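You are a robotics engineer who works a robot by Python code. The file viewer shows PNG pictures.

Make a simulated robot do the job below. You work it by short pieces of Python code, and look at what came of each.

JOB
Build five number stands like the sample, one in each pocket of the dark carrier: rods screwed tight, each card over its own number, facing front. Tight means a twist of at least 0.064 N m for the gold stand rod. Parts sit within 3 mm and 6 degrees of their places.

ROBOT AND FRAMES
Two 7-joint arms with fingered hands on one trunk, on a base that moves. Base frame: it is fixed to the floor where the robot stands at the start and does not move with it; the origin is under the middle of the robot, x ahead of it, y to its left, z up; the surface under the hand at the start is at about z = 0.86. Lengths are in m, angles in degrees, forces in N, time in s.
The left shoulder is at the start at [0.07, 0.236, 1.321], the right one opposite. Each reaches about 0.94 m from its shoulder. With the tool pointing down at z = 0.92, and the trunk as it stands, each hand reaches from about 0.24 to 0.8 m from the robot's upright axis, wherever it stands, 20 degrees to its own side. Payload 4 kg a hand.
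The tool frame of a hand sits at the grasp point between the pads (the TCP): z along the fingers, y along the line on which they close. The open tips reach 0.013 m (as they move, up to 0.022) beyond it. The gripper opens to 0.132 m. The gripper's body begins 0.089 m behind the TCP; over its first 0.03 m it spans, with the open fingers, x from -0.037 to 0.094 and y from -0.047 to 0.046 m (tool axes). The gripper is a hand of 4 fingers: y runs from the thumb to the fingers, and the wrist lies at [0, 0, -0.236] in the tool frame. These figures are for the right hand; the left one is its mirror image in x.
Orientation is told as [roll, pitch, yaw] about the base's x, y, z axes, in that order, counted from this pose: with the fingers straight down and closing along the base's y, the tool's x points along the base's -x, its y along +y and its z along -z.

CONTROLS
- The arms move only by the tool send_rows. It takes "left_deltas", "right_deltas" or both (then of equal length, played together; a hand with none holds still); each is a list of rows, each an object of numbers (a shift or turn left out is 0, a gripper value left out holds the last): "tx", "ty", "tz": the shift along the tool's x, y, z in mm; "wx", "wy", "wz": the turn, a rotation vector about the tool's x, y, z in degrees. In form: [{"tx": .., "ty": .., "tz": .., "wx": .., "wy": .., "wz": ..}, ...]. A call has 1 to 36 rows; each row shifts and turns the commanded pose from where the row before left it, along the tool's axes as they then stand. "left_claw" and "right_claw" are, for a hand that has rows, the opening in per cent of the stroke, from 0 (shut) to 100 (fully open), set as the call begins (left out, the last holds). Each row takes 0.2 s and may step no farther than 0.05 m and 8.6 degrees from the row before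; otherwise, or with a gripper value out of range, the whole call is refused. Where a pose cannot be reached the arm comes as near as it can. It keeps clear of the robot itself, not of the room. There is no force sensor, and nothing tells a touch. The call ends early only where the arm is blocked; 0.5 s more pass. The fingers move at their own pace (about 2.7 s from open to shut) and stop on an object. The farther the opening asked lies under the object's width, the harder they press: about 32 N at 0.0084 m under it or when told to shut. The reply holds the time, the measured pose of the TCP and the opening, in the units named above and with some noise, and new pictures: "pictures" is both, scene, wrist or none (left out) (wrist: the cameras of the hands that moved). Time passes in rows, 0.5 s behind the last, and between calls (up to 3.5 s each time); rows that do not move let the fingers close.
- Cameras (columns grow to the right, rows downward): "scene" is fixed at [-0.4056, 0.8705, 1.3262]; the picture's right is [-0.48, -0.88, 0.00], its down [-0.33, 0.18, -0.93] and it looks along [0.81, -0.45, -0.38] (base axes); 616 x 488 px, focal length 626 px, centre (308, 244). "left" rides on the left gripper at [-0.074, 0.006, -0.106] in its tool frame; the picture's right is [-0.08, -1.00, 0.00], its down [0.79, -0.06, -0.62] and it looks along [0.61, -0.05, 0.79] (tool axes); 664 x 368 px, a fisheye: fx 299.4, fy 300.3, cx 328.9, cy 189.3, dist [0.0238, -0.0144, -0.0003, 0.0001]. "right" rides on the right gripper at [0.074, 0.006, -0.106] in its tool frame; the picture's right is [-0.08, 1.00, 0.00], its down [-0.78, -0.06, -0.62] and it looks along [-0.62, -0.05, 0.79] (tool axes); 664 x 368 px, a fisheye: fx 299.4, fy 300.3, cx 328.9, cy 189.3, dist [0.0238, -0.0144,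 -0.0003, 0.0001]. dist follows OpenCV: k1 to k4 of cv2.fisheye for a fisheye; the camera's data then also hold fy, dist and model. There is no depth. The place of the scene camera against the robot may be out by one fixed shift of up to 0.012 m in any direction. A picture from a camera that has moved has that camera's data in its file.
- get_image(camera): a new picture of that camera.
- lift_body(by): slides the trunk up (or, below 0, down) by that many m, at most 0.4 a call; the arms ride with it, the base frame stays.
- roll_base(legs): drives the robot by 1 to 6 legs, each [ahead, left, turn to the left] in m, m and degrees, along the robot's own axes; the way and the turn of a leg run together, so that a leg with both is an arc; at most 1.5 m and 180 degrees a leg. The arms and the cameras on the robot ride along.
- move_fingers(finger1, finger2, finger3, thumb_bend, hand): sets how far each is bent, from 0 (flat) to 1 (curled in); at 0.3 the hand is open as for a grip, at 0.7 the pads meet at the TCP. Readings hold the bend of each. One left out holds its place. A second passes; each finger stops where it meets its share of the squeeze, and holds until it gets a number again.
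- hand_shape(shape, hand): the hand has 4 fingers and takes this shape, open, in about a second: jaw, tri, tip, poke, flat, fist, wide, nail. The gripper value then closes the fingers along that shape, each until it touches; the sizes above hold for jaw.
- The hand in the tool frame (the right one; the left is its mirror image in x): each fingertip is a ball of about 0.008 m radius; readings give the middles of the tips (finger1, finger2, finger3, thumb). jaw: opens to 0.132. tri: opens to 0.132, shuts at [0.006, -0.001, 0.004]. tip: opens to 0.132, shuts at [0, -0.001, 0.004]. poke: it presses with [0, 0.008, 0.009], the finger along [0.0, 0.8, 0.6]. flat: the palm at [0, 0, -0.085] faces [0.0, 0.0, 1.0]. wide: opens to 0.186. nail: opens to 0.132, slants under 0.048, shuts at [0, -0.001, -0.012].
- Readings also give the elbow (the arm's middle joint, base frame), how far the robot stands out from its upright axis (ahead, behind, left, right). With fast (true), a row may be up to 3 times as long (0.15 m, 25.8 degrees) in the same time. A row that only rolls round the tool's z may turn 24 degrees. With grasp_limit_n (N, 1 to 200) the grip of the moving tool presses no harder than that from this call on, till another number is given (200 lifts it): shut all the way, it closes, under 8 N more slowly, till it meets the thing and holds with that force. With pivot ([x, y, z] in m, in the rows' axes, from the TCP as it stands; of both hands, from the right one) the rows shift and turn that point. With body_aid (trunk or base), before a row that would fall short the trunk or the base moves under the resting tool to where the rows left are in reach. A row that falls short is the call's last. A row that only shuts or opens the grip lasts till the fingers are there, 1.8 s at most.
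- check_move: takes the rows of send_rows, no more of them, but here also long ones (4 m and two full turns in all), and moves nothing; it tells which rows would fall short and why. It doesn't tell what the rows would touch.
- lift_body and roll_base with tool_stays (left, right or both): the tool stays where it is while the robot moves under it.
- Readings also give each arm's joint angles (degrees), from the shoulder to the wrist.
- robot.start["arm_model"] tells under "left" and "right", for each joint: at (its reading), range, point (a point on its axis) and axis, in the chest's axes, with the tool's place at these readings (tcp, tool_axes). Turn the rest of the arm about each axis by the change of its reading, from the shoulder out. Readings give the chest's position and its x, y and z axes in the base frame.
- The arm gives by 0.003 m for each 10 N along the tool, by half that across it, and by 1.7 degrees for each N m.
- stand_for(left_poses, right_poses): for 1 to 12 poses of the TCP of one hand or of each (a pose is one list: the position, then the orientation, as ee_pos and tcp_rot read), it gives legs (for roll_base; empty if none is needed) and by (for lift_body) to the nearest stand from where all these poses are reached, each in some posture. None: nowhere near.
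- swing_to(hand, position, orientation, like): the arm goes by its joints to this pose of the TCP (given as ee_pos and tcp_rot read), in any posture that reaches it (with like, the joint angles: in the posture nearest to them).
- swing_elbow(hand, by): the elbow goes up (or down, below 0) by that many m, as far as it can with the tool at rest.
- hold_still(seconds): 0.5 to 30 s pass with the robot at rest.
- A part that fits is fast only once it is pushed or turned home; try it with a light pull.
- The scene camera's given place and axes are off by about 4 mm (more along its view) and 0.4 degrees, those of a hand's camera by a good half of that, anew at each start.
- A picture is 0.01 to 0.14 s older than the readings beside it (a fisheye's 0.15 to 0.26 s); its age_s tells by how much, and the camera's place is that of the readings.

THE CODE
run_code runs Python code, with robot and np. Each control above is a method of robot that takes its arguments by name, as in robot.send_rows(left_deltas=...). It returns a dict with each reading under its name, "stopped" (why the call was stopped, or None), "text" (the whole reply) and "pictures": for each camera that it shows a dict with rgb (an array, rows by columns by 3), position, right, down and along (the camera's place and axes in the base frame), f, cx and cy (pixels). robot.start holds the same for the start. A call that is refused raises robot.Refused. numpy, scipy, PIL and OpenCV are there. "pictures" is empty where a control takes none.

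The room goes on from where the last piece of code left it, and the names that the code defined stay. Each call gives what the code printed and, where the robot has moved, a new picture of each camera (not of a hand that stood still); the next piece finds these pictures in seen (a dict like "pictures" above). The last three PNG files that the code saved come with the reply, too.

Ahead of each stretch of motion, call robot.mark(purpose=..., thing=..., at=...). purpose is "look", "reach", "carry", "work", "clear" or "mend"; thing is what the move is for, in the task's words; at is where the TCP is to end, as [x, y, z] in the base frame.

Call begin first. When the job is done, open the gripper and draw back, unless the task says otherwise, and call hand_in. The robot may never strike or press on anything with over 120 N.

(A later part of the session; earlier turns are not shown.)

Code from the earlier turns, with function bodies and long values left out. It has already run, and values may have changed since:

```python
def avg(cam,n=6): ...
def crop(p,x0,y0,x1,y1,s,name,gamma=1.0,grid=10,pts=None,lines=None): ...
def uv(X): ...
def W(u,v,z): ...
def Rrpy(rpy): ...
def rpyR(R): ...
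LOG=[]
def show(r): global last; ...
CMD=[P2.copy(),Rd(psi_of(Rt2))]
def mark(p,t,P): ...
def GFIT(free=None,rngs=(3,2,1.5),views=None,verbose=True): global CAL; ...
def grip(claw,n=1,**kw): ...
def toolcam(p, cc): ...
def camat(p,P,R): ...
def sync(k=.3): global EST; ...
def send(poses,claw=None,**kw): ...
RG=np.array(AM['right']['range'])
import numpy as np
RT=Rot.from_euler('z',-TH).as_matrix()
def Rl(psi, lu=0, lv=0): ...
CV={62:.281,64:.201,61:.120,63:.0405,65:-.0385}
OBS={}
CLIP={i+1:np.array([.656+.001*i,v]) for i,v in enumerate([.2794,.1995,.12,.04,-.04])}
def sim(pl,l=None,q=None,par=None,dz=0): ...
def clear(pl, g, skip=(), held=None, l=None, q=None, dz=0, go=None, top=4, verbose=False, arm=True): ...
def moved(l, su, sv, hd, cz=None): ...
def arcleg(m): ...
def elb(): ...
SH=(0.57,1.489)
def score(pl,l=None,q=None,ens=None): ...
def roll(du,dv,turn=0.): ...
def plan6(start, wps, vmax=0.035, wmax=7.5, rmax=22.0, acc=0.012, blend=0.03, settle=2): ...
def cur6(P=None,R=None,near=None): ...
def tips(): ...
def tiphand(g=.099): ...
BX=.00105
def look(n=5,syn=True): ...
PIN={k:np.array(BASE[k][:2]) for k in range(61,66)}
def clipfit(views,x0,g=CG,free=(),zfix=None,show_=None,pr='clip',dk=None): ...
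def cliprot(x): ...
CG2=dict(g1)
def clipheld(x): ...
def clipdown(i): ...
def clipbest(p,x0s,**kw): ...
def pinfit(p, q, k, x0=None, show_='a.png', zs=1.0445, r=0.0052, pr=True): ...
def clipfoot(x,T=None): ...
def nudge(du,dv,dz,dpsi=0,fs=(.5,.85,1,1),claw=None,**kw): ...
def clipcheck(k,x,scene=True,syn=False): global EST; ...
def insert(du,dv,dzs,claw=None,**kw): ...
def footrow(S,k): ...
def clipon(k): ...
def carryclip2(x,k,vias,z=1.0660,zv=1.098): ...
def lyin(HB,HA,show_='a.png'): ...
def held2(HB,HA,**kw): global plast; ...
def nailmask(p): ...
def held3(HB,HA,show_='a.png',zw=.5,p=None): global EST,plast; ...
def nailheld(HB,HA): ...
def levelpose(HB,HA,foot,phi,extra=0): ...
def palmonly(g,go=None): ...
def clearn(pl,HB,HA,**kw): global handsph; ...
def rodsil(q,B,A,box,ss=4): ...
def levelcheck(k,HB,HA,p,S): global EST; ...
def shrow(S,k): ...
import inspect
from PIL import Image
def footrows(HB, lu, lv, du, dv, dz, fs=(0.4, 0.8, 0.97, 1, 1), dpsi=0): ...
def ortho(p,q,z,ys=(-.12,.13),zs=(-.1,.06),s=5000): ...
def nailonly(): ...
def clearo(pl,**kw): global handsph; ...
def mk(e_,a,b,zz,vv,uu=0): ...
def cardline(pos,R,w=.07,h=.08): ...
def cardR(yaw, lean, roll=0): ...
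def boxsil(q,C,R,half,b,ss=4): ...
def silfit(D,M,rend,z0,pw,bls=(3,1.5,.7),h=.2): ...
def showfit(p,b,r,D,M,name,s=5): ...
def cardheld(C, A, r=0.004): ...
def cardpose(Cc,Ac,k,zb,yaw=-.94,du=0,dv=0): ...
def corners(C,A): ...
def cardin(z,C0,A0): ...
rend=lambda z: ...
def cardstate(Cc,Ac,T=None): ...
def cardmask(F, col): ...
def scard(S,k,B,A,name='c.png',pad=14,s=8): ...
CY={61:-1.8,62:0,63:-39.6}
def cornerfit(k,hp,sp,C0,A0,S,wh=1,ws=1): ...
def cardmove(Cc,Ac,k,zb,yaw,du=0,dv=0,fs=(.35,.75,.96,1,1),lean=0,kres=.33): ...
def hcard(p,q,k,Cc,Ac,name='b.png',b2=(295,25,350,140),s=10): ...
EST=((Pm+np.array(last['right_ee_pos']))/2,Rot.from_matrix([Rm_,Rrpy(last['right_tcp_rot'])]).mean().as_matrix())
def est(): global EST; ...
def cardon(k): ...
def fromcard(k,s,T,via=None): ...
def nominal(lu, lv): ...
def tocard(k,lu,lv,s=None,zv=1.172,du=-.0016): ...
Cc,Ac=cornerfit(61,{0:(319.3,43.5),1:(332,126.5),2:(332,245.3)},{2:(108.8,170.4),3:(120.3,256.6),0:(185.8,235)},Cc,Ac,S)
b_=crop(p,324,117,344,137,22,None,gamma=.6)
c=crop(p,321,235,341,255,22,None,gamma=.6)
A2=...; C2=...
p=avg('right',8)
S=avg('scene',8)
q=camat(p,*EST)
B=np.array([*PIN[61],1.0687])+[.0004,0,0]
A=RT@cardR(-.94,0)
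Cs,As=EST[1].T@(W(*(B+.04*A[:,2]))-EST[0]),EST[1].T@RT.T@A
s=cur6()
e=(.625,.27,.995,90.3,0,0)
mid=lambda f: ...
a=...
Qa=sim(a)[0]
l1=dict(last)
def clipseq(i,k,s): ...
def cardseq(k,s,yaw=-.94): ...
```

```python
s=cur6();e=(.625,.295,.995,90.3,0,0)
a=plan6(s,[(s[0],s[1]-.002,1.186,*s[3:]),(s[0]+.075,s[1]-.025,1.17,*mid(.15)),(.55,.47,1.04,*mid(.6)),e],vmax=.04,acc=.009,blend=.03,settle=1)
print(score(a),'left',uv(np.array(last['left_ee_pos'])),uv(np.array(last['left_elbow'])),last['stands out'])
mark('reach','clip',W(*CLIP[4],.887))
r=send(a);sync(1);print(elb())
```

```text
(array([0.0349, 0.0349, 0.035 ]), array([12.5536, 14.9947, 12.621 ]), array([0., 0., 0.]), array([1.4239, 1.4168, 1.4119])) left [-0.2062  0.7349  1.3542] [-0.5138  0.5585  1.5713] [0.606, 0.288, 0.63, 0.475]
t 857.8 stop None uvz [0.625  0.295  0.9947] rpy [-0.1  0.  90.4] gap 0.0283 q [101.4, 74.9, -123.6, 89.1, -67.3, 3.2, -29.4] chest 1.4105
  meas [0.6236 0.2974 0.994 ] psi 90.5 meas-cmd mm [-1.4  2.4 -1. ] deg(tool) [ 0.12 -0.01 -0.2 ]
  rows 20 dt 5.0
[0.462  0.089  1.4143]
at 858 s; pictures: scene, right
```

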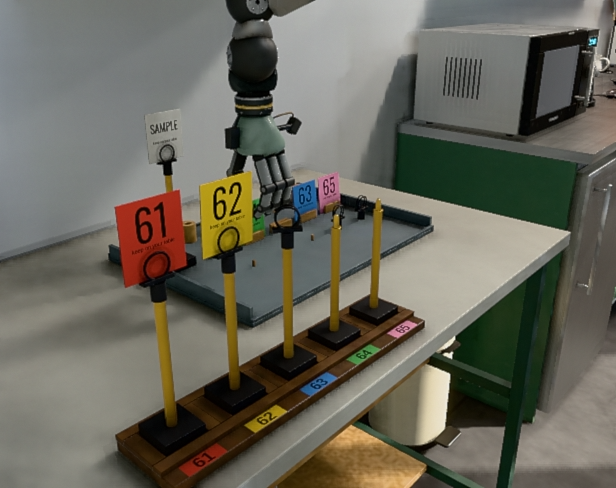

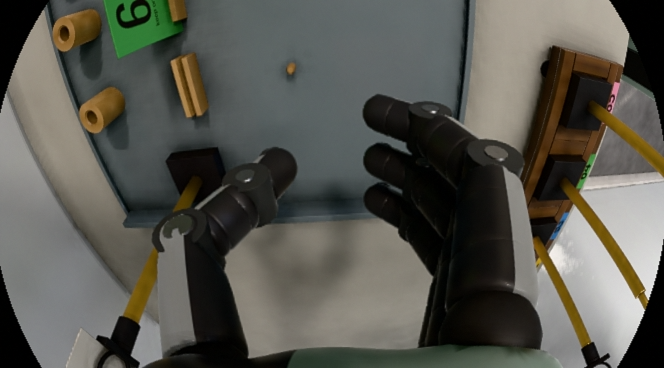

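```python
print(OBS['bracket'],[np.round(RT@np.r_[x['robot x, y, heading'][:2],0],3)[:2].tolist() for x in LOG[::60]])
ok=True
for sv in (.1,-.03):
    l=moved(last,.14,sv,46.7);T=(np.array(l['right_ee_pos']),Rrpy(l['right_tcp_rot']));clear([T,T],.13,l=l,top=3)
print(np.round(RT@np.r_[l['robot x, y, heading'][:2],0],3))
```

```text
('b', array([ 0.9  , -0.215,  1.45 ]), array([0.15 , 0.015, 0.05 ]), array([[ 1., -0.,  0.],
       [ 0.,  1.,  0.],
       [ 0.,  0.,  1.]])) [[0.005, 0.108], [0.005, 0.108], [-0.071, 0.272], [-0.078, 0.199], [-0.08, 0.314], [-0.081, 0.333], [-0.081, 0.333]]
  model0: err 0 margin 16 (j5) elbow z 1.415..1.415 end [ 0.462 -0.036  1.415] [ 101   75 -123   89  -68    3  -29] dq 0
  model1: err 0 margin 17 (j5) elbow z 1.416..1.416 end [ 0.462 -0.036  1.416] [ 101   75 -124   89  -67    3  -29] dq 0
  gaps: card64 50 (thumb at [0.624 0.173 0.995]); shelf 72 (arm at [0.624 0.173 0.995]); block64 101 (thumb at [0.624 0.173 0.995])
  model0: err 0 margin 16 (j5) elbow z 1.415..1.415 end [ 0.462 -0.166  1.415] [ 101   75 -123   89  -68    3  -29] dq 0
  model1: err 0 margin 17 (j5) elbow z 1.416..1.416 end [ 0.462 -0.166  1.416] [ 101   75 -124   89  -67    3  -29] dq 0
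  gaps: card63 53 (thumb at [0.624 0.043 0.995]); clip4 68 (thumb at [0.624 0.043 0.995]); card65 69 (thumb at [0.624 0.043 0.995]); shelf 72 (arm at [0.624 0.043 0.995])
[-0.081  0.081  0.   ]
at 858 s; pictures: none, as the robot has not moved
```

```python
r=roll(0,-.2535);sync(1)
r=show(robot.hand_shape(shape='tip',hand='right'));tips()
p,q=look(6)
x=clipfit([(p,q)],[*CLIP[4],.870,.5],zfix=True,g=CG2,pr='clip4'); print(x,np.round(cur6(),4))
crop(p,200,0,400,200,5,'b.png',gamma=.7);
```

```text
t 860.2 stop None uvz [0.626  0.0435 0.995 ] rpy [-0.2 -0.1 90.7] gap 0.0283 q [101.4, 74.8, -123.6, 89.0, -67.3, 3.3, -29.4] chest 1.4102
  shoulder [ 0.143 -0.031  1.41 ] hd 47.5 elbow [ 0.465  -0.1661  1.4154] cmd [0.6247 0.0533 0.9944] dt 2.4
t 861.1 stop None uvz [0.626  0.0458 0.9959] rpy [-0.2  0.  90.8] gap 0.1321 q [101.4, 74.8, -123.6, 89.0, -67.3, 3.2, -29.4] chest 1.4106
  tips [[22.1, 100.7, -9.4], [0.2, 72.8, 5.9], [-23.4, 99.6, -10.3], [0.1, -73.2, 5.2]] [0.04, 0.3, 0.06, 0.32] tip 0.1321
clip4 [0.6591 0.0405 0.87   0.3854] {} rms 0.114
[0.6591 0.0405 0.87   0.3854] [ 0.6259  0.0443  0.9949 90.703   0.1489  0.0448]
at 861 s; pictures: scene, right, left, b.png
```

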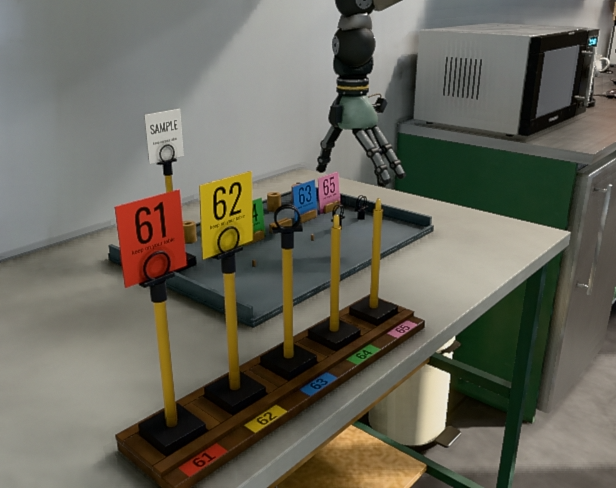

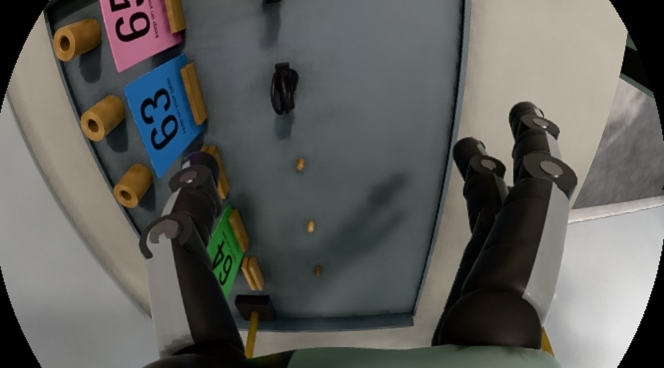

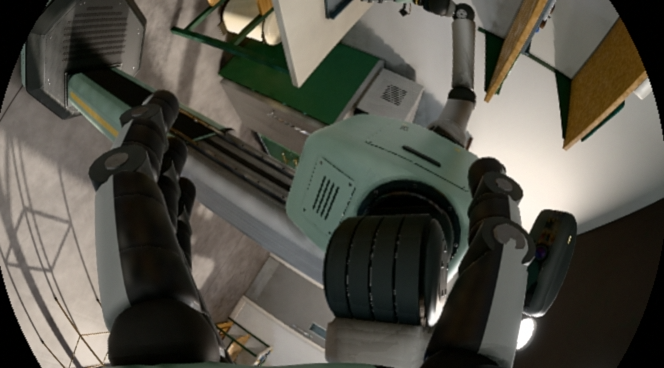

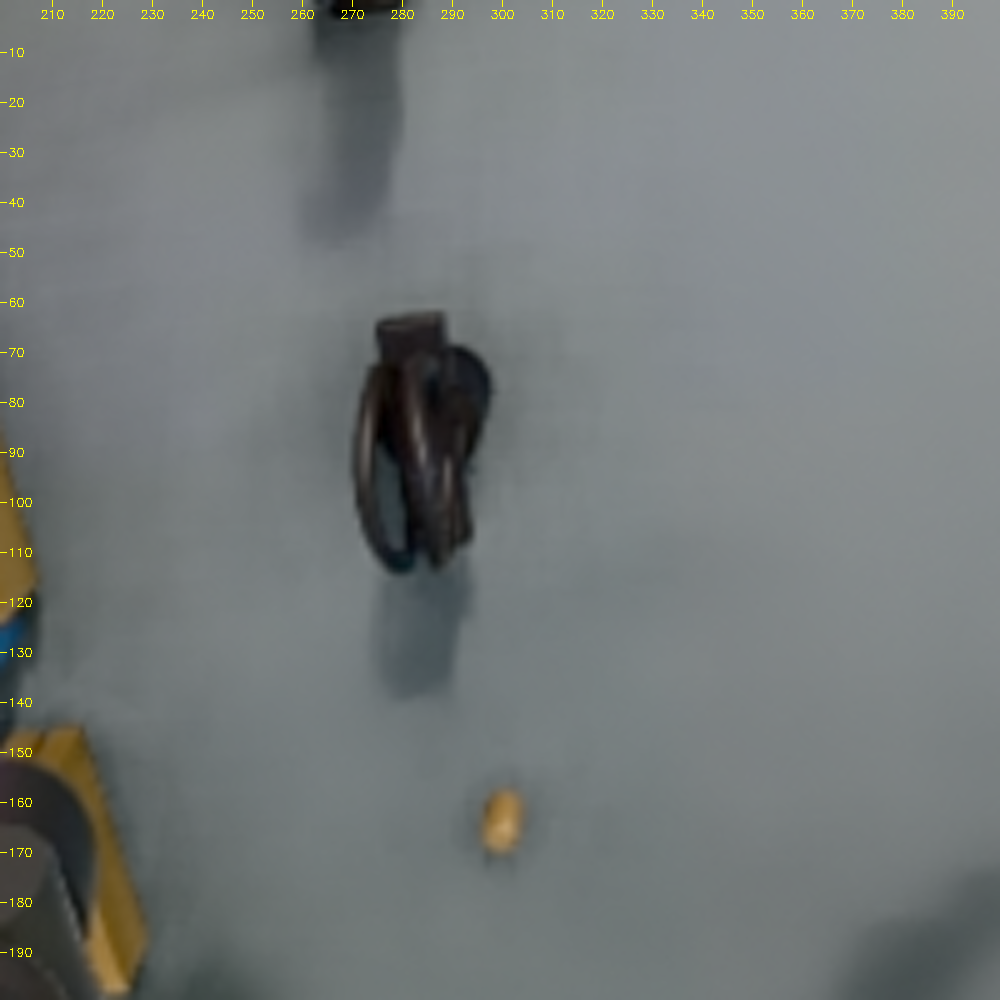

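```python
CLIP[4]=np.array([x[0],x[1]]);s=cur6();Rg=Rl(90.3);e=cur6(W(*CLIP[4],.8872)-Rg@np.array([BX,.0003,0]),Rg)
pl=plan6(s,[(e[0]-.004,e[1],.96,*e[3:]),(e[0],e[1],.935,*e[3:]),tuple(e)],vmax=.018,acc=.004,blend=.02);print(len(pl))
Q=clear([tuple(CMD)]+pl,.032,skip=('clip4',),held=tiphand(),top=6);print(score(pl));clear(pl[:6],.1,skip=('clip4',),arm=False,top=2)
r=send(pl,24,grasp_limit_n=10);tips()
p,q,xe=clipdown(4)
```

```text
14
  model0: err 0 margin 17 (j5) elbow z 1.366..1.415 end [ 0.48  -0.109  1.366] [  80   64 -120   69  -52    9  -34] dq 3
  model1: err 0 margin 17 (j5) elbow z 1.365..1.415 end [ 0.48  -0.11   1.365] [  80   64 -119   69  -53    8  -34] dq 3
  gaps: trayfloor 5 (f1 at [0.659 0.042 0.887]); table 11 (f1 at [0.659 0.042 0.887]); card63 22 (thumb at [0.659 0.042 0.903]); block63 33 (thumb at [0.659 0.042 0.887]); lip 37 (HELD at [0.659 0.042 0.887]); clip5 37 (f1 at [0.659 0.042 0.915]); shelf 70 (arm at [0.626 0.044 0.995])
(array([0.0749, 0.0751, 0.074 ]), array([16.8723, 16.9023, 16.9328]), array([0., 0., 0.]), array([1.3658, 1.3648, 1.371 ]))
  gaps: card63 18 (thumb at [0.658 0.042 0.946]); card65 43 (thumb at [0.658 0.042 0.946]); shelf 218 (wrist at [0.627 0.044 0.994])
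t 864.5 stop None uvz [0.66   0.042  0.8867] rpy [-0.1  0.  90.3] gap 0.0325 q [80.7, 64.1, -120.5, 69.3, -51.9, 8.9, -33.5] chest 1.4124
  meas [0.6594 0.0427 0.8876] psi 90.16 meas-cmd mm [-0.   1.2  0.4] deg(tool) [-0.01 -0.03  0.14]
  rows 14 dt 3.4
  tips [[22.3, 99.2, -8.8], [-0.8, 23.8, 4.5], [-23.4, 95.9, -5.7], [0.0, -25.6, 3.2]] [0.03, 0.61, 0.07, 0.6] tip 0.0325
  in hand [ 4.2  0.8  4.7 -0.   0.1 -0.3] foot [ 4.2  0.8 17.2] n [11 64 42  2  5  2] rms 0.53 {}
  clip at [0.659  0.038  0.87   1.2706] tool [4.3 0.7 4.7] est [ 0.6597  0.0424  0.8872 90.2283  0.0429  0.013 ]
at 864 s; pictures: scene, right, b.png
```

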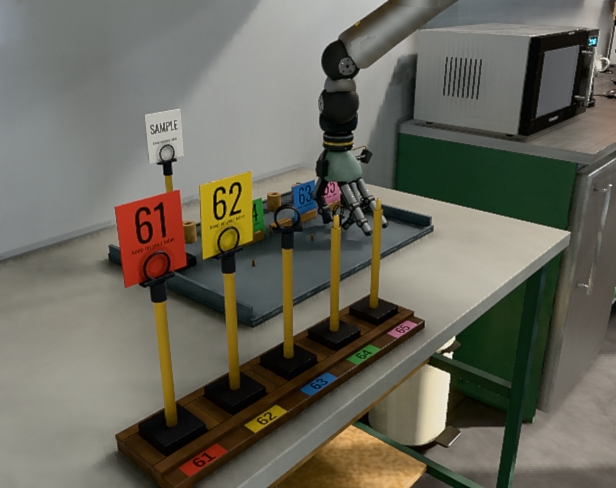

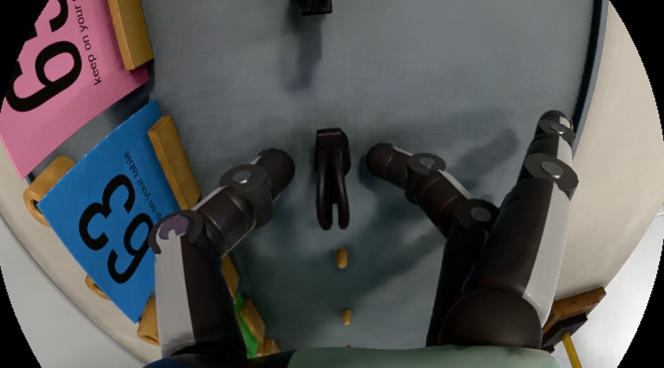

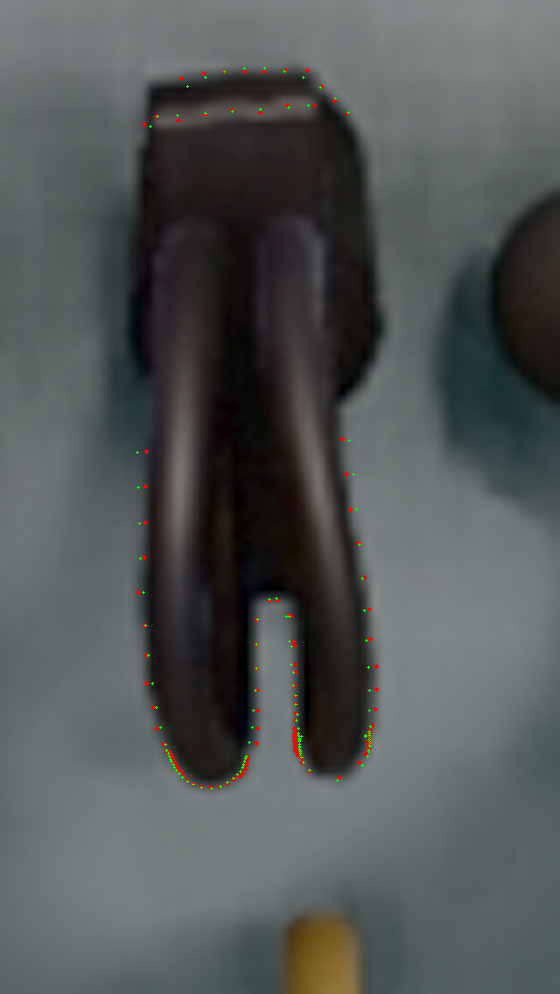

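```python
def clipclose(xe,N=5,k=.35,n=7):
    want=EST[1]@(np.array([xe[0]-1.0,xe[1]+.2,xe[2]-3.8])/1000);res=(EST[0]-CMD[0])*[1,1,0];d=want+(k*res if np.linalg.norm(res)>.0012 else 0)
    P,R=CMD[0]+d,CMD[1].copy();send([(P,R)]*n,0,grasp_limit_n=N);tips();p,q=look()
    return p,clipbest(p,[[1.,y,3.8,t,0,0] for y in(-1,.3) for t in(0,1.7,3.4)])
p,xc=clipclose(xe)
```

```text
t 866.4 stop None uvz [0.6565 0.0389 0.8863] rpy [-0.1  0.  90.3] gap 0.011 q [80.6, 64.6, -120.5, 69.8, -51.7, 8.6, -33.6] chest 1.4124
  meas [0.6579 0.0396 0.8863] psi 90.22 meas-cmd mm [-0.6  1.  -0. ] deg(tool) [-0.04  0.08  0.05]
  rows 7 dt 1.9
  tips [[22.7, 92.9, -2.9], [0.5, 11.5, 5.5], [-22.9, 92.7, -2.9], [0.2, -16.0, 2.9]] [0.12, 0.67, 0.12, 0.66] tip 0.011
  in hand [ 1.1 -1.2  3.8  1.3  0.2 -0.6] foot [ 1.1 -1.5 16.3] n [11 61 43  2  5  2] rms 0.53 {}
at 866 s; pictures: scene, right, b.png
```

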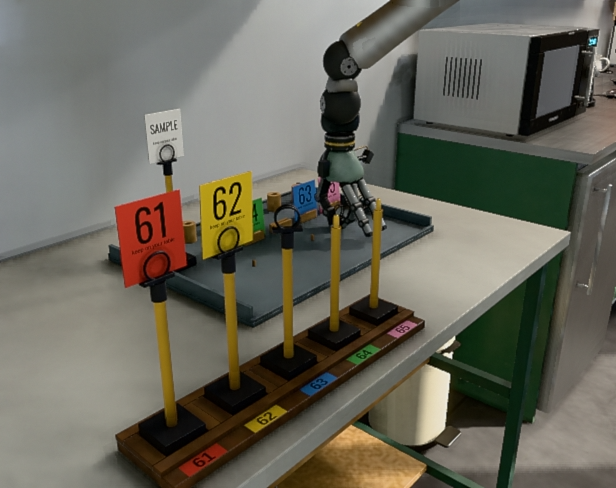

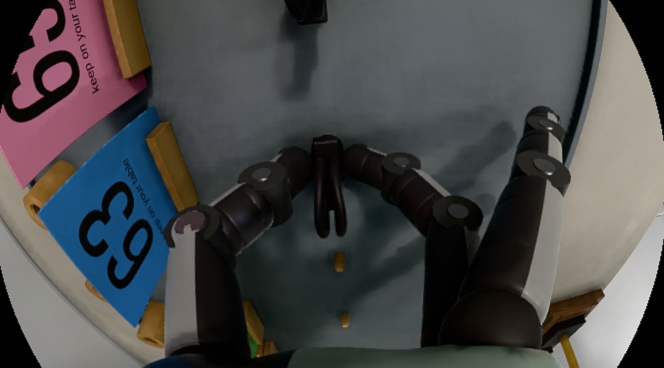

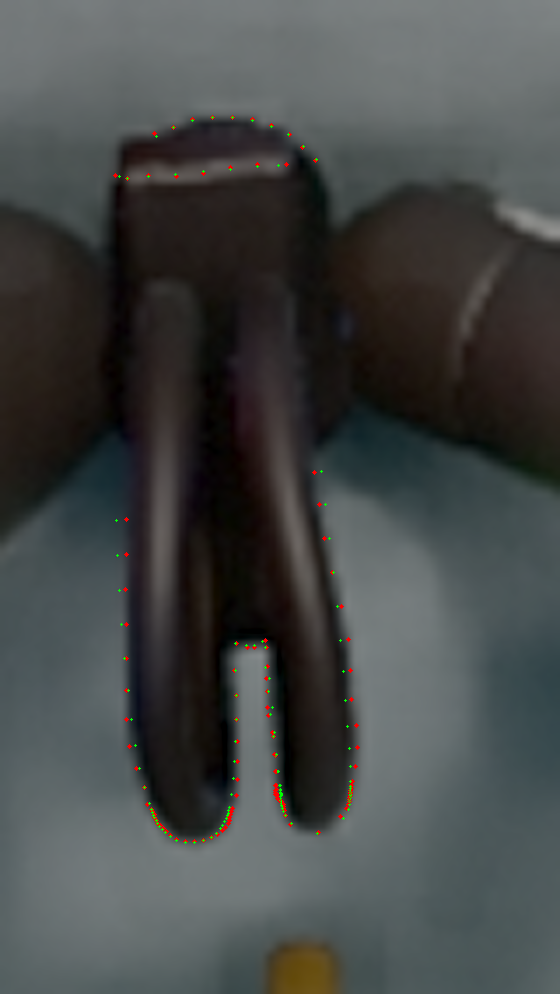

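```python
xh=xc.copy();xh[3]=3.3;xh[1]=-.9;s=cur6()
pl,T=carryclip2(xh,64,[(s[0],s[1],.94),(.62,.13,.97),(.555,.32,1.035),(.49,.385,1.103)],z=1.0668,zv=1.10);print(len(pl),[np.round(uv(x[0]),3).tolist() for x in pl[:6]])
Q=clear([tuple(CMD)]+pl,.014,skip=('clip4','trayfloor','table'),held=np.vstack([tiphand(.093),clipheld(xh)]),go=.15,top=7);print(score(pl))
```

```text
22 [[0.658, 0.039, 0.891], [0.658, 0.039, 0.906], [0.657, 0.041, 0.929], [0.649, 0.061, 0.947], [0.635, 0.095, 0.958], [0.621, 0.128, 0.969]]
  model0: err 0 margin 7 (j5) elbow z 1.367..1.479 end [0.453 0.117 1.476] [ 104   26 -113   95  -70   13   27] dq 6
  model1: err 0 margin 13 (j5) elbow z 1.367..1.494 end [0.45  0.118 1.485] [ 105   26 -116   96  -68   15   28] dq 6
  gaps: P64 3 (HELD at [0.378 0.391 1.083]); R64 19 (HELD at [0.378 0.391 1.083]); card63 24 (thumb at [0.658 0.039 0.906]); block63 38 (thumb at [0.658 0.039 0.886]); lip 41 (HELD at [0.658 0.039 0.886]); K63r 42 (f3 at [0.447 0.387 1.101]); clip5 43 (HELD at [0.658 0.039 0.906]); shelf 50 (arm at [0.546 0.326 1.044])
(array([0.0536, 0.0496, 0.0443]), array([ 7.4096, 12.7749, 14.3114]), array([0., 0., 0.]), array([1.4763, 1.4847, 1.4819]))
at 866 s; pictures: none, as the robot has not moved
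```

```python
mark('carry','clip',T[0]-[0,0,.018])
r=send(pl);tips();OBS.pop('clip4');OBS['peg4']=('c',np.array([.659,.038]),.003,.87,.88)
xh,ft,pin=clipcheck(64,xh);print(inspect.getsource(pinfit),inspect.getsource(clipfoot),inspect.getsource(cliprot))
```

```text
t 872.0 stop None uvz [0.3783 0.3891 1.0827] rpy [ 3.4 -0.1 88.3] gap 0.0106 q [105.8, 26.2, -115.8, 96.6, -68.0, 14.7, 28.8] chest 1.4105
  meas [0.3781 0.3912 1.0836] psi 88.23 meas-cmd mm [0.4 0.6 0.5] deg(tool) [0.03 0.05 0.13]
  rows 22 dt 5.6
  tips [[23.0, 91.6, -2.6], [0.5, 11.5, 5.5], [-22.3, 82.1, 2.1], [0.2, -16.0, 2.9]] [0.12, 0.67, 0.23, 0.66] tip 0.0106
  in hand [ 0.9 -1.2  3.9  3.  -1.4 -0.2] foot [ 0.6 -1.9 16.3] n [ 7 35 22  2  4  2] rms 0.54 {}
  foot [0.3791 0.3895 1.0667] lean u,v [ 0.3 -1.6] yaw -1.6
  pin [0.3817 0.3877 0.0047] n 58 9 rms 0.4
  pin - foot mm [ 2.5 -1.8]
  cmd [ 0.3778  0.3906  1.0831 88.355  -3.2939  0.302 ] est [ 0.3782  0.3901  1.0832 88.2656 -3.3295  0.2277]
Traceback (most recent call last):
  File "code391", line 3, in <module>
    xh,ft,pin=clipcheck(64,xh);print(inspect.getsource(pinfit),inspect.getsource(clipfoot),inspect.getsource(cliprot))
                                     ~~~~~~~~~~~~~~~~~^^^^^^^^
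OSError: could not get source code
at 872 s; pictures: scene, right, b.png, a.png, c.png
```

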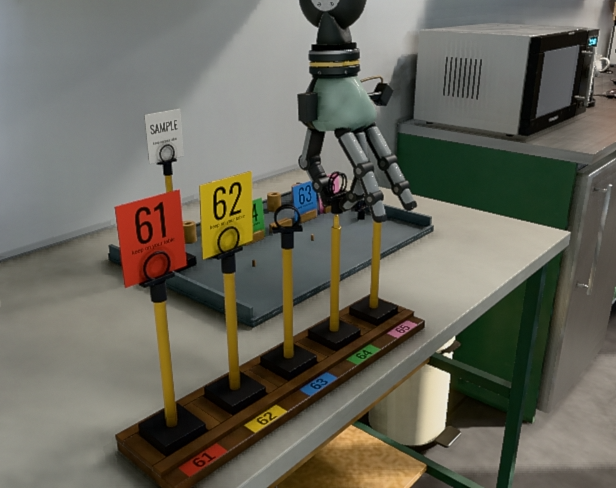

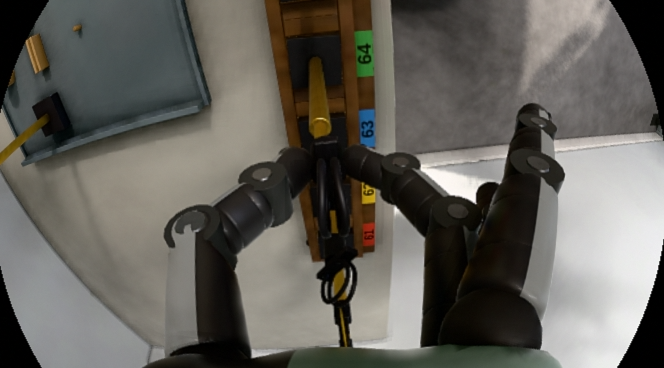

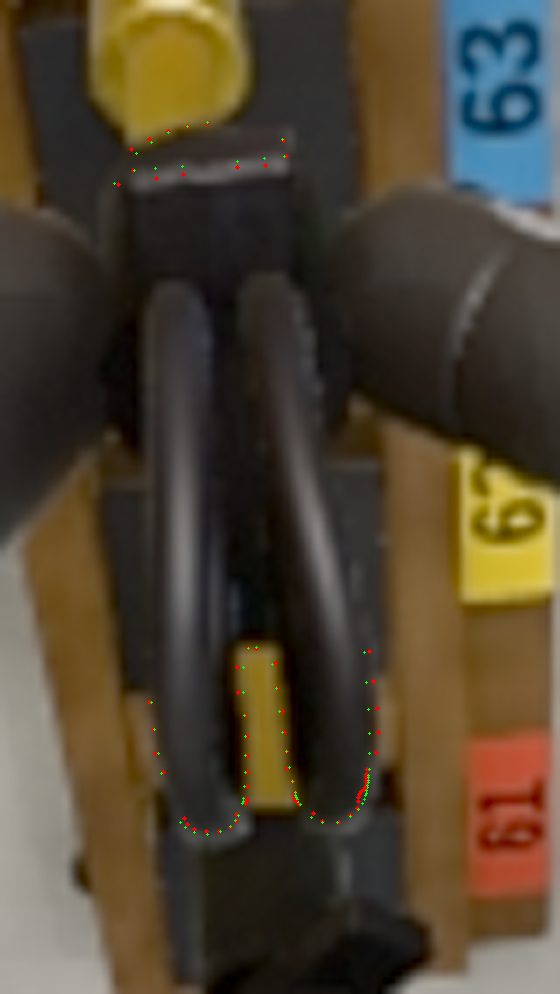

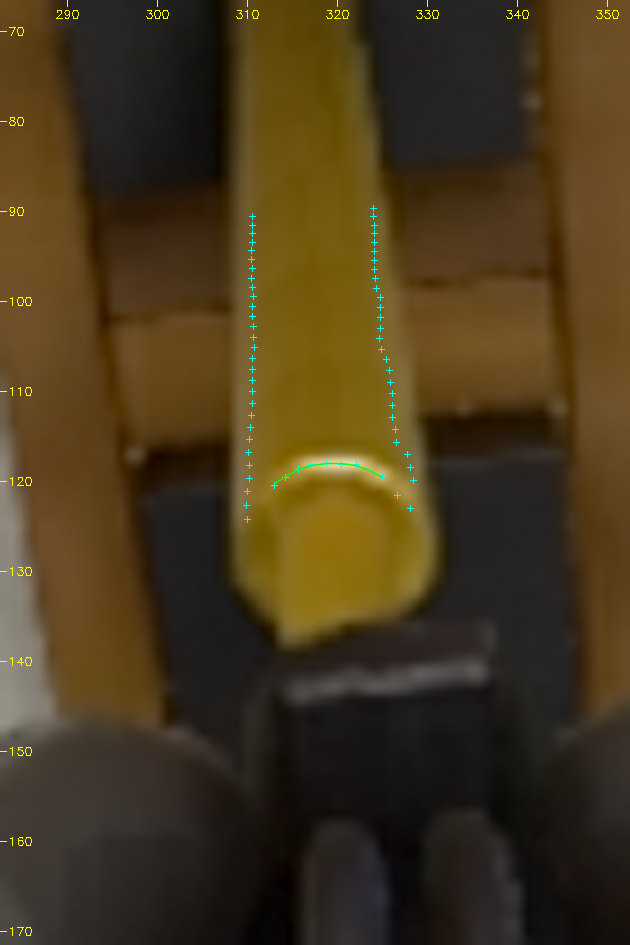

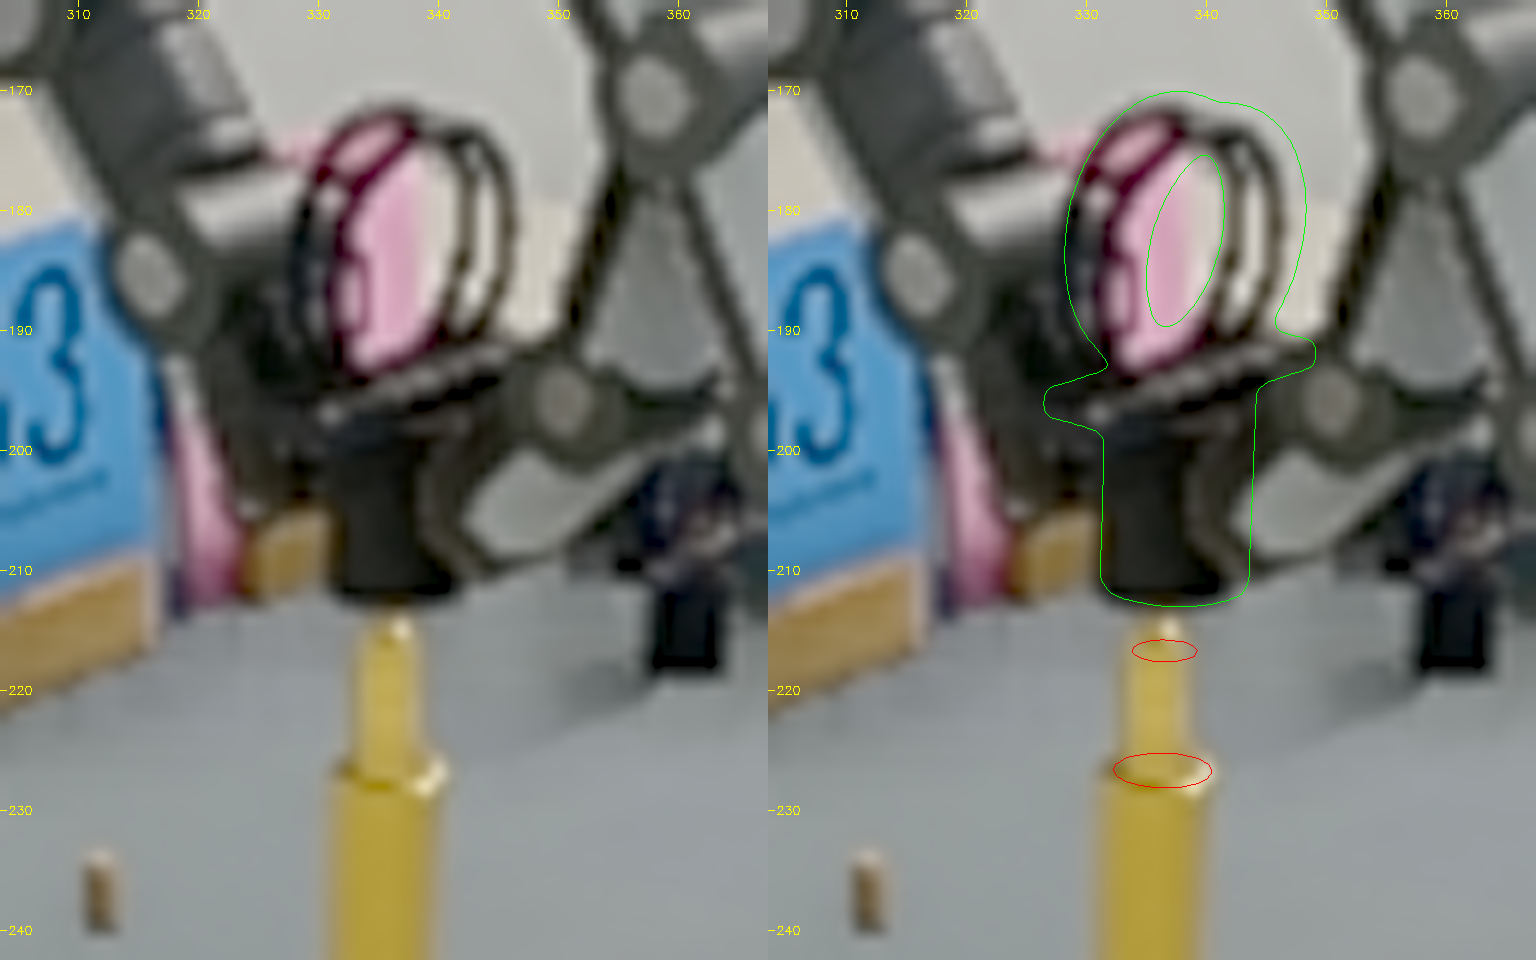

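```python
r=nudge(.0023,-.0020,-.002,dpsi=.7)
xh,ft,pin=clipcheck(64,xh)
```

```text
t 873.0 stop None uvz [0.3799 0.3865 1.0808] rpy [ 3.4  0.  89.2] gap 0.0106 q [105.7, 26.5, -116.2, 96.5, -67.9, 14.8, 27.5] chest 1.4105
  meas [0.3809 0.3887 1.0816] psi 89.02 meas-cmd mm [0.9 0.1 0.4] deg(tool) [-0.12  0.23  0.04]
  rows 4 dt 1.0
  in hand [ 0.8 -1.3  3.9  3.1 -0.5 -0.4] foot [ 0.7 -2.  16.4] n [ 7 39 27  2  5  2] rms 0.6 {}
  foot [0.3814 0.3869 1.0647] lean u,v [ 0.3 -0.5] yaw -0.5
  pin [0.3814 0.3877 0.0049] n 58 9 rms 0.32
  pin - foot mm [0.1 0.8]
  cmd [ 0.3801  0.3886  1.0811 89.055  -3.2973  0.2617] est [ 0.3804  0.3876  1.0812 89.1109 -3.4101  0.0381]
at 873 s; pictures: scene, right, b.png, a.png, c.png
```

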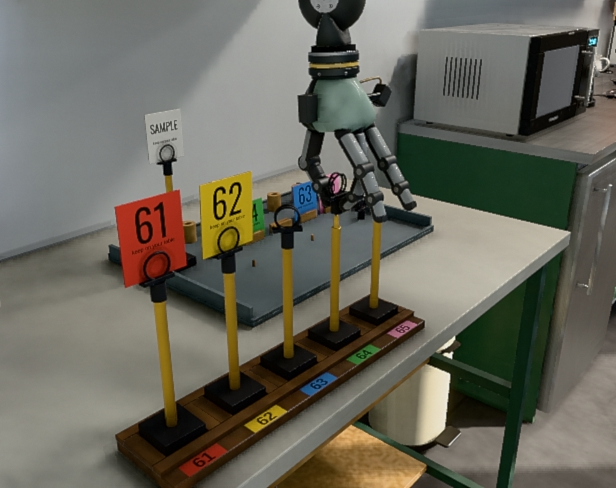

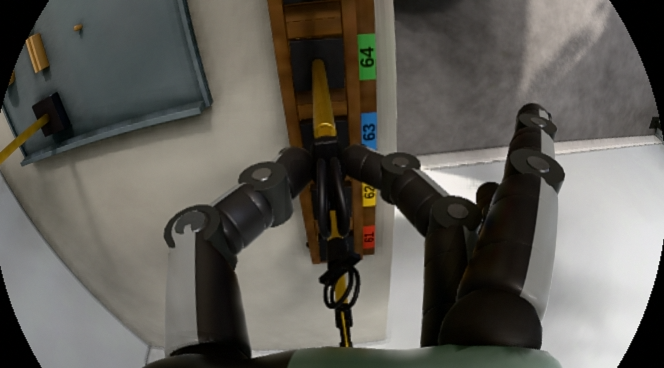

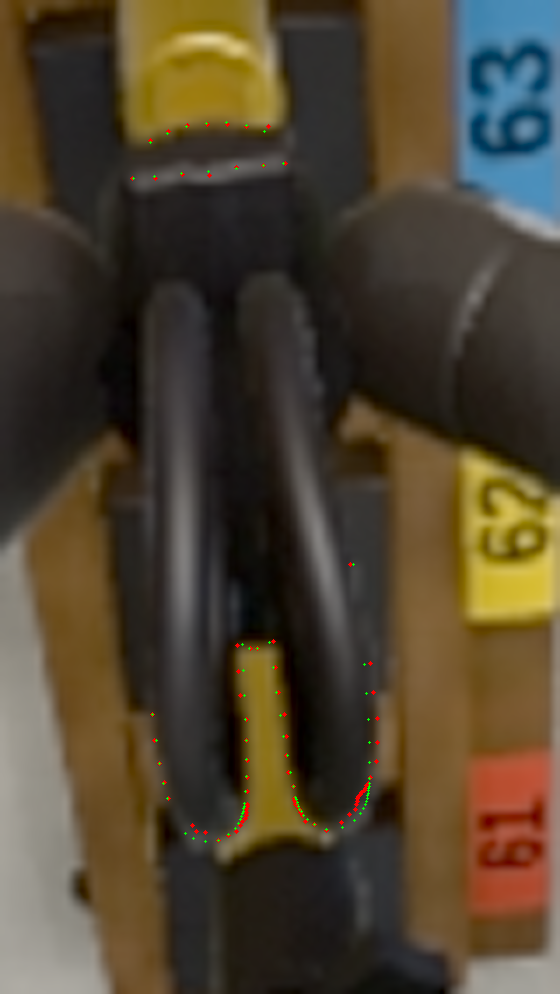

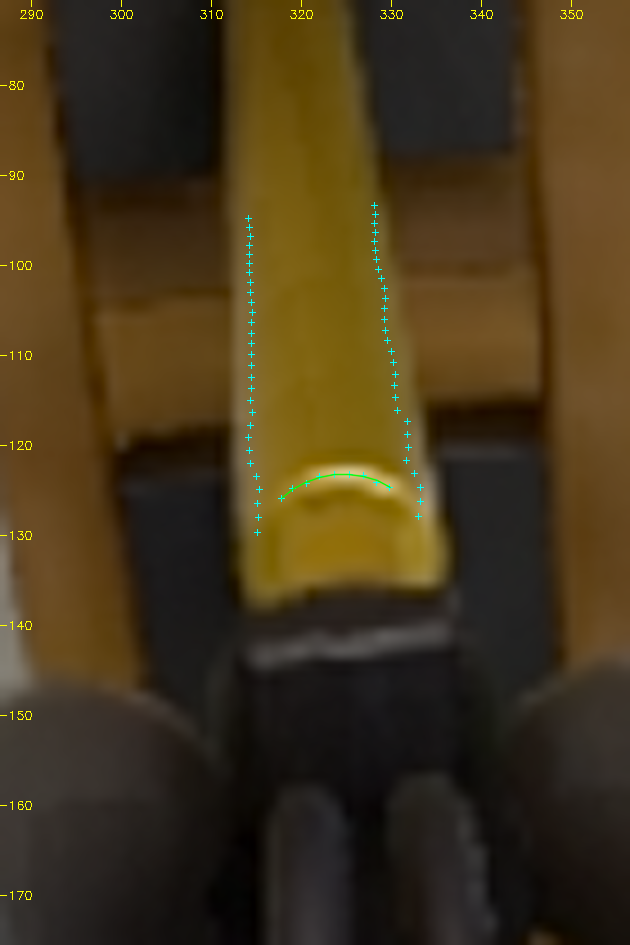

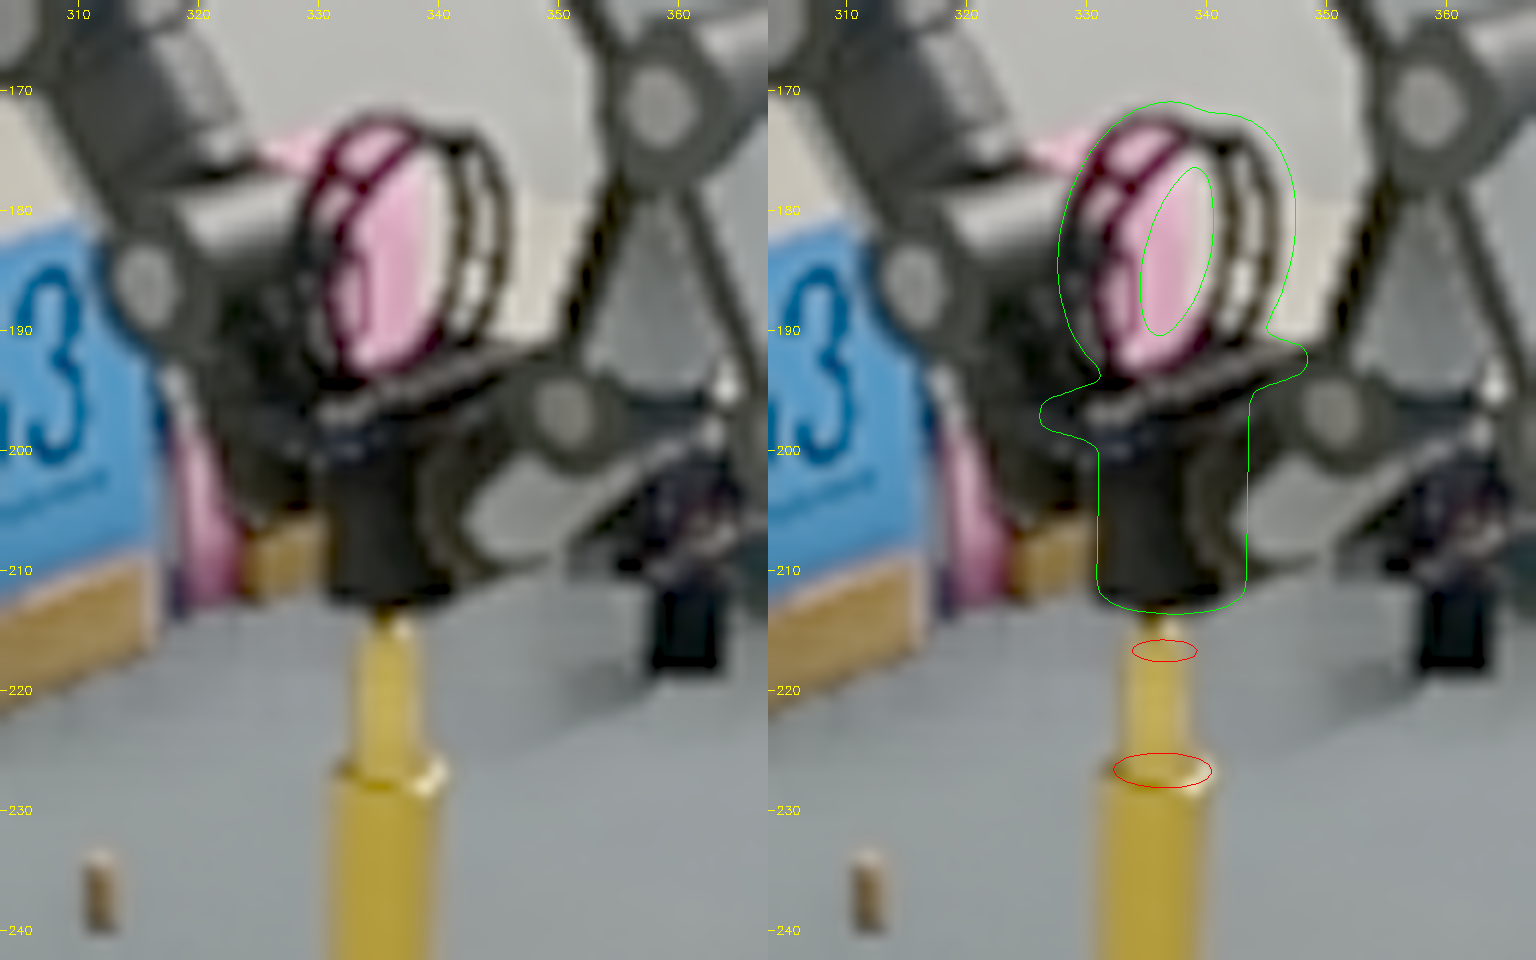

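```python
PIN[64]=np.array([.3814,.3877])
r=insert(0,.0004,[.002,.005,.009,.013,.016,.0175,.0175]);tips()
S=avg('scene',10);p=avg('right',6);print(footrow(S,64));crop(S,310,170,365,260,12,'a.png',gamma=.6);crop(p,280,90,380,270,6,'b.png',gamma=.5);
```

```text
t 874.7 stop None uvz [0.3808 0.3872 1.0632] rpy [ 3.4  0.1 89.2] gap 0.0106 q [103.8, 26.1, -116.8, 95.6, -66.7, 13.3, 27.0] chest 1.4105
  meas [0.3813 0.3887 1.0626] psi 89.14 meas-cmd mm [ 1.3 -0.3 -1.1] deg(tool) [-0.09  0.24 -0.08]
  rows 7 dt 1.7
  tips [[23.0, 91.6, -2.6], [0.5, 11.5, 5.5], [-22.3, 82.1, 2.1], [0.2, -16.0, 2.9]] [0.12, 0.67, 0.23, 0.66] tip 0.0106
0.5
at 875 s; pictures: scene, right, a.png, b.png
```

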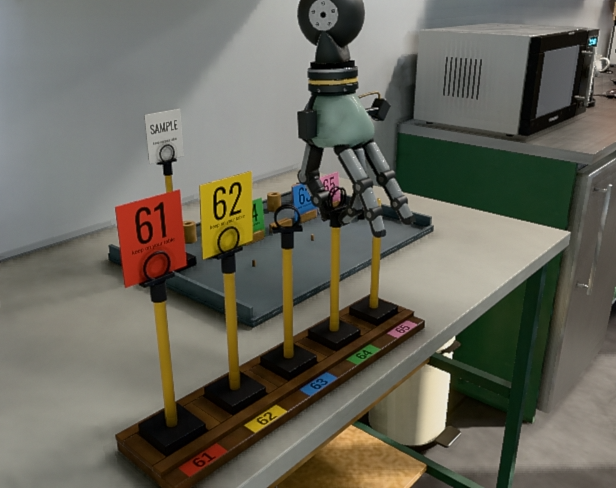

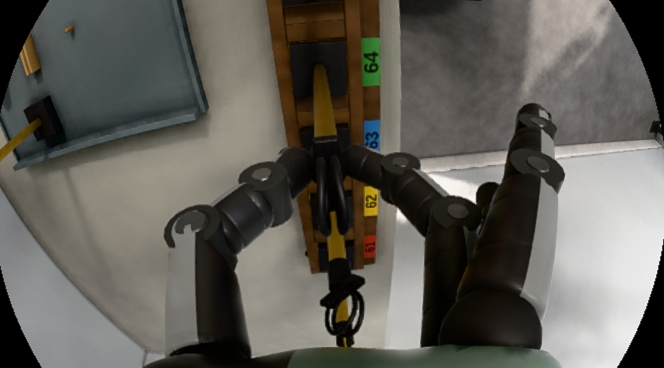

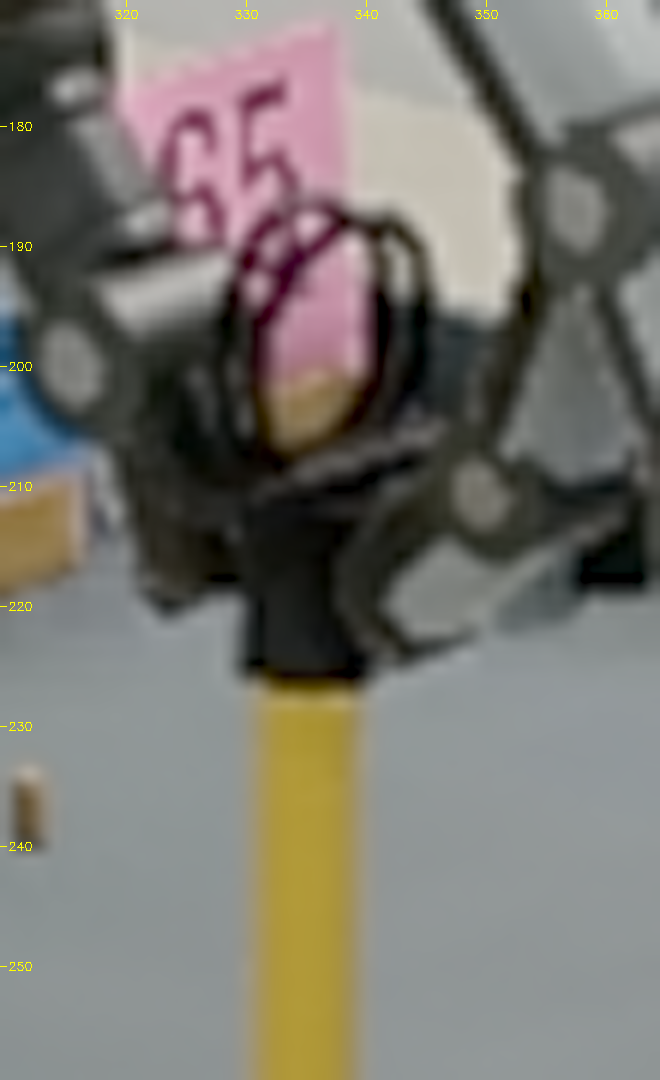

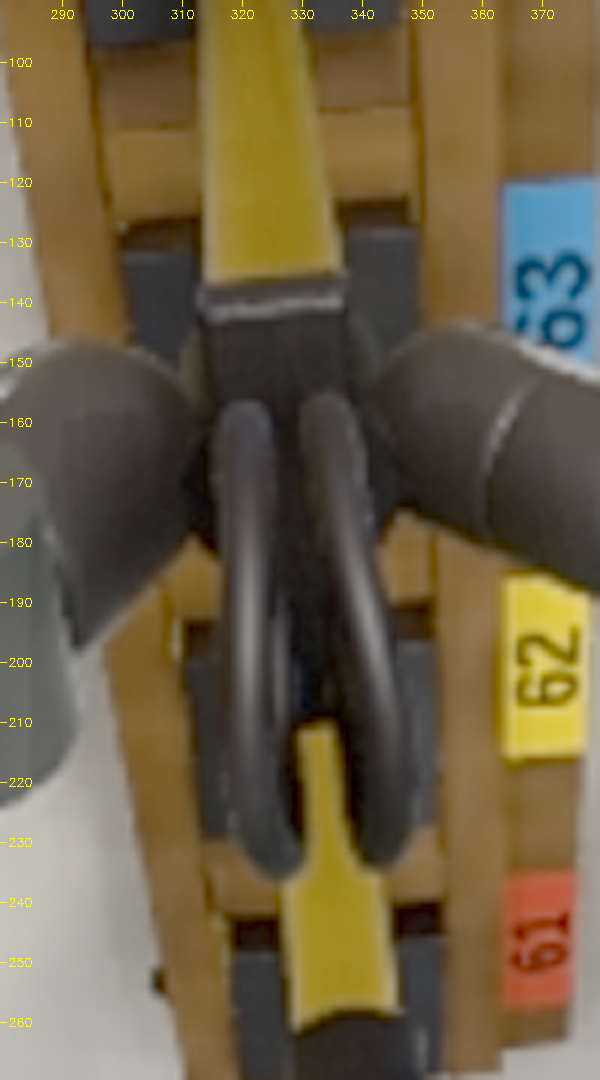

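```python
mark('clear','clip',CMD[0]+[0,0,.06])
r=grip(24,2,grasp_limit_n=10);tips();clipon(64);CY[64]=-.5
S=avg('scene',10);p=avg('right',6);print(footrow(S,64));crop(S,310,170,365,260,12,'a.png',gamma=.6);crop(p,280,90,380,270,6,'b.png',gamma=.5)
s=cur6();Rg=Rl(90.3);e=cur6(W(.6598,-.0412,.8868)-Rg@np.array([BX,.0003,0]),Rg)
pl=plan6(s,[(s[0],s[1],1.135,*s[3:]),(.50,.35,1.115,*e[3:]),(.58,.2,1.01,*e[3:]),(e[0]-.012,e[1]+.02,.968,*e[3:]),(e[0],e[1],.94,*e[3:]),tuple(e)],vmax=.04,acc=.009,blend=.025);print(len(pl))
Q=clear([tuple(CMD)]+pl,.032,skip=('clip5',),held=tiphand(),go=.15,top=8);print(score(pl));clear(pl[3:-4],.032,held=tiphand(),go=.15,arm=False)
```

```text
t 876.6 stop None uvz [0.3807 0.3872 1.0634] rpy [ 3.4  0.1 89.2] gap 0.0315 q [103.8, 26.1, -116.7, 95.7, -66.8, 13.3, 27.0] chest 1.4105
  meas [0.3811 0.3886 1.0628] psi 89.16 meas-cmd mm [ 1.1 -0.3 -0.8] deg(tool) [-0.07  0.24 -0.1 ]
  rows 2 dt 1.9
  tips [[23.0, 98.5, -8.7], [0.3, 23.8, 4.3], [-23.0, 98.5, -8.6], [0.5, -24.8, 3.2]] [0.04, 0.6, 0.03, 0.61] tip 0.0315
1.6
25
  model0: err 0 margin 12 (j3) elbow z 1.380..1.515 end [ 0.466 -0.156  1.38 ] [  85   73 -128   72  -48   11  -39] dq 6
  model1: err 0 margin 16 (j5) elbow z 1.372..1.524 end [ 0.463 -0.161  1.372] [  80   74 -120   71  -51    9  -41] dq 6
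  gaps: trayfloor 5 (f1 at [ 0.66  -0.04   0.887]); K64s 7 (thumb at [0.38  0.389 1.068]); K64r 9 (thumb at [0.38  0.389 1.074]); table 11 (f1 at [ 0.66  -0.04   0.887]); P64 11 (f2 at [0.38  0.389 1.064]); R64 14 (f2 at [0.38  0.389 1.064]); traywallR 19 (f1 at [ 0.66  -0.04   0.887]); card65 22 (thumb at [ 0.66  -0.04   0.904]); shelf 32 (arm at [0.557 0.243 1.04 ])
(array([0.0331, 0.0336, 0.0345]), array([11.6898, 15.5224, 12.6971]), array([0., 0., 0.]), array([1.3798, 1.3724, 1.3773]))
  gaps: clip5 8 (f2 at [ 0.66  -0.04   0.904]); K64r 11 (f3 at [0.472 0.359 1.119]); traywallR 20 (f1 at [ 0.66  -0.04   0.904]); card65 22 (thumb at [ 0.66  -0.04   0.904]); shelf 118 (wrist at [0.486 0.354 1.117])
at 877 s; pictures: scene, right, a.png, b.png
```

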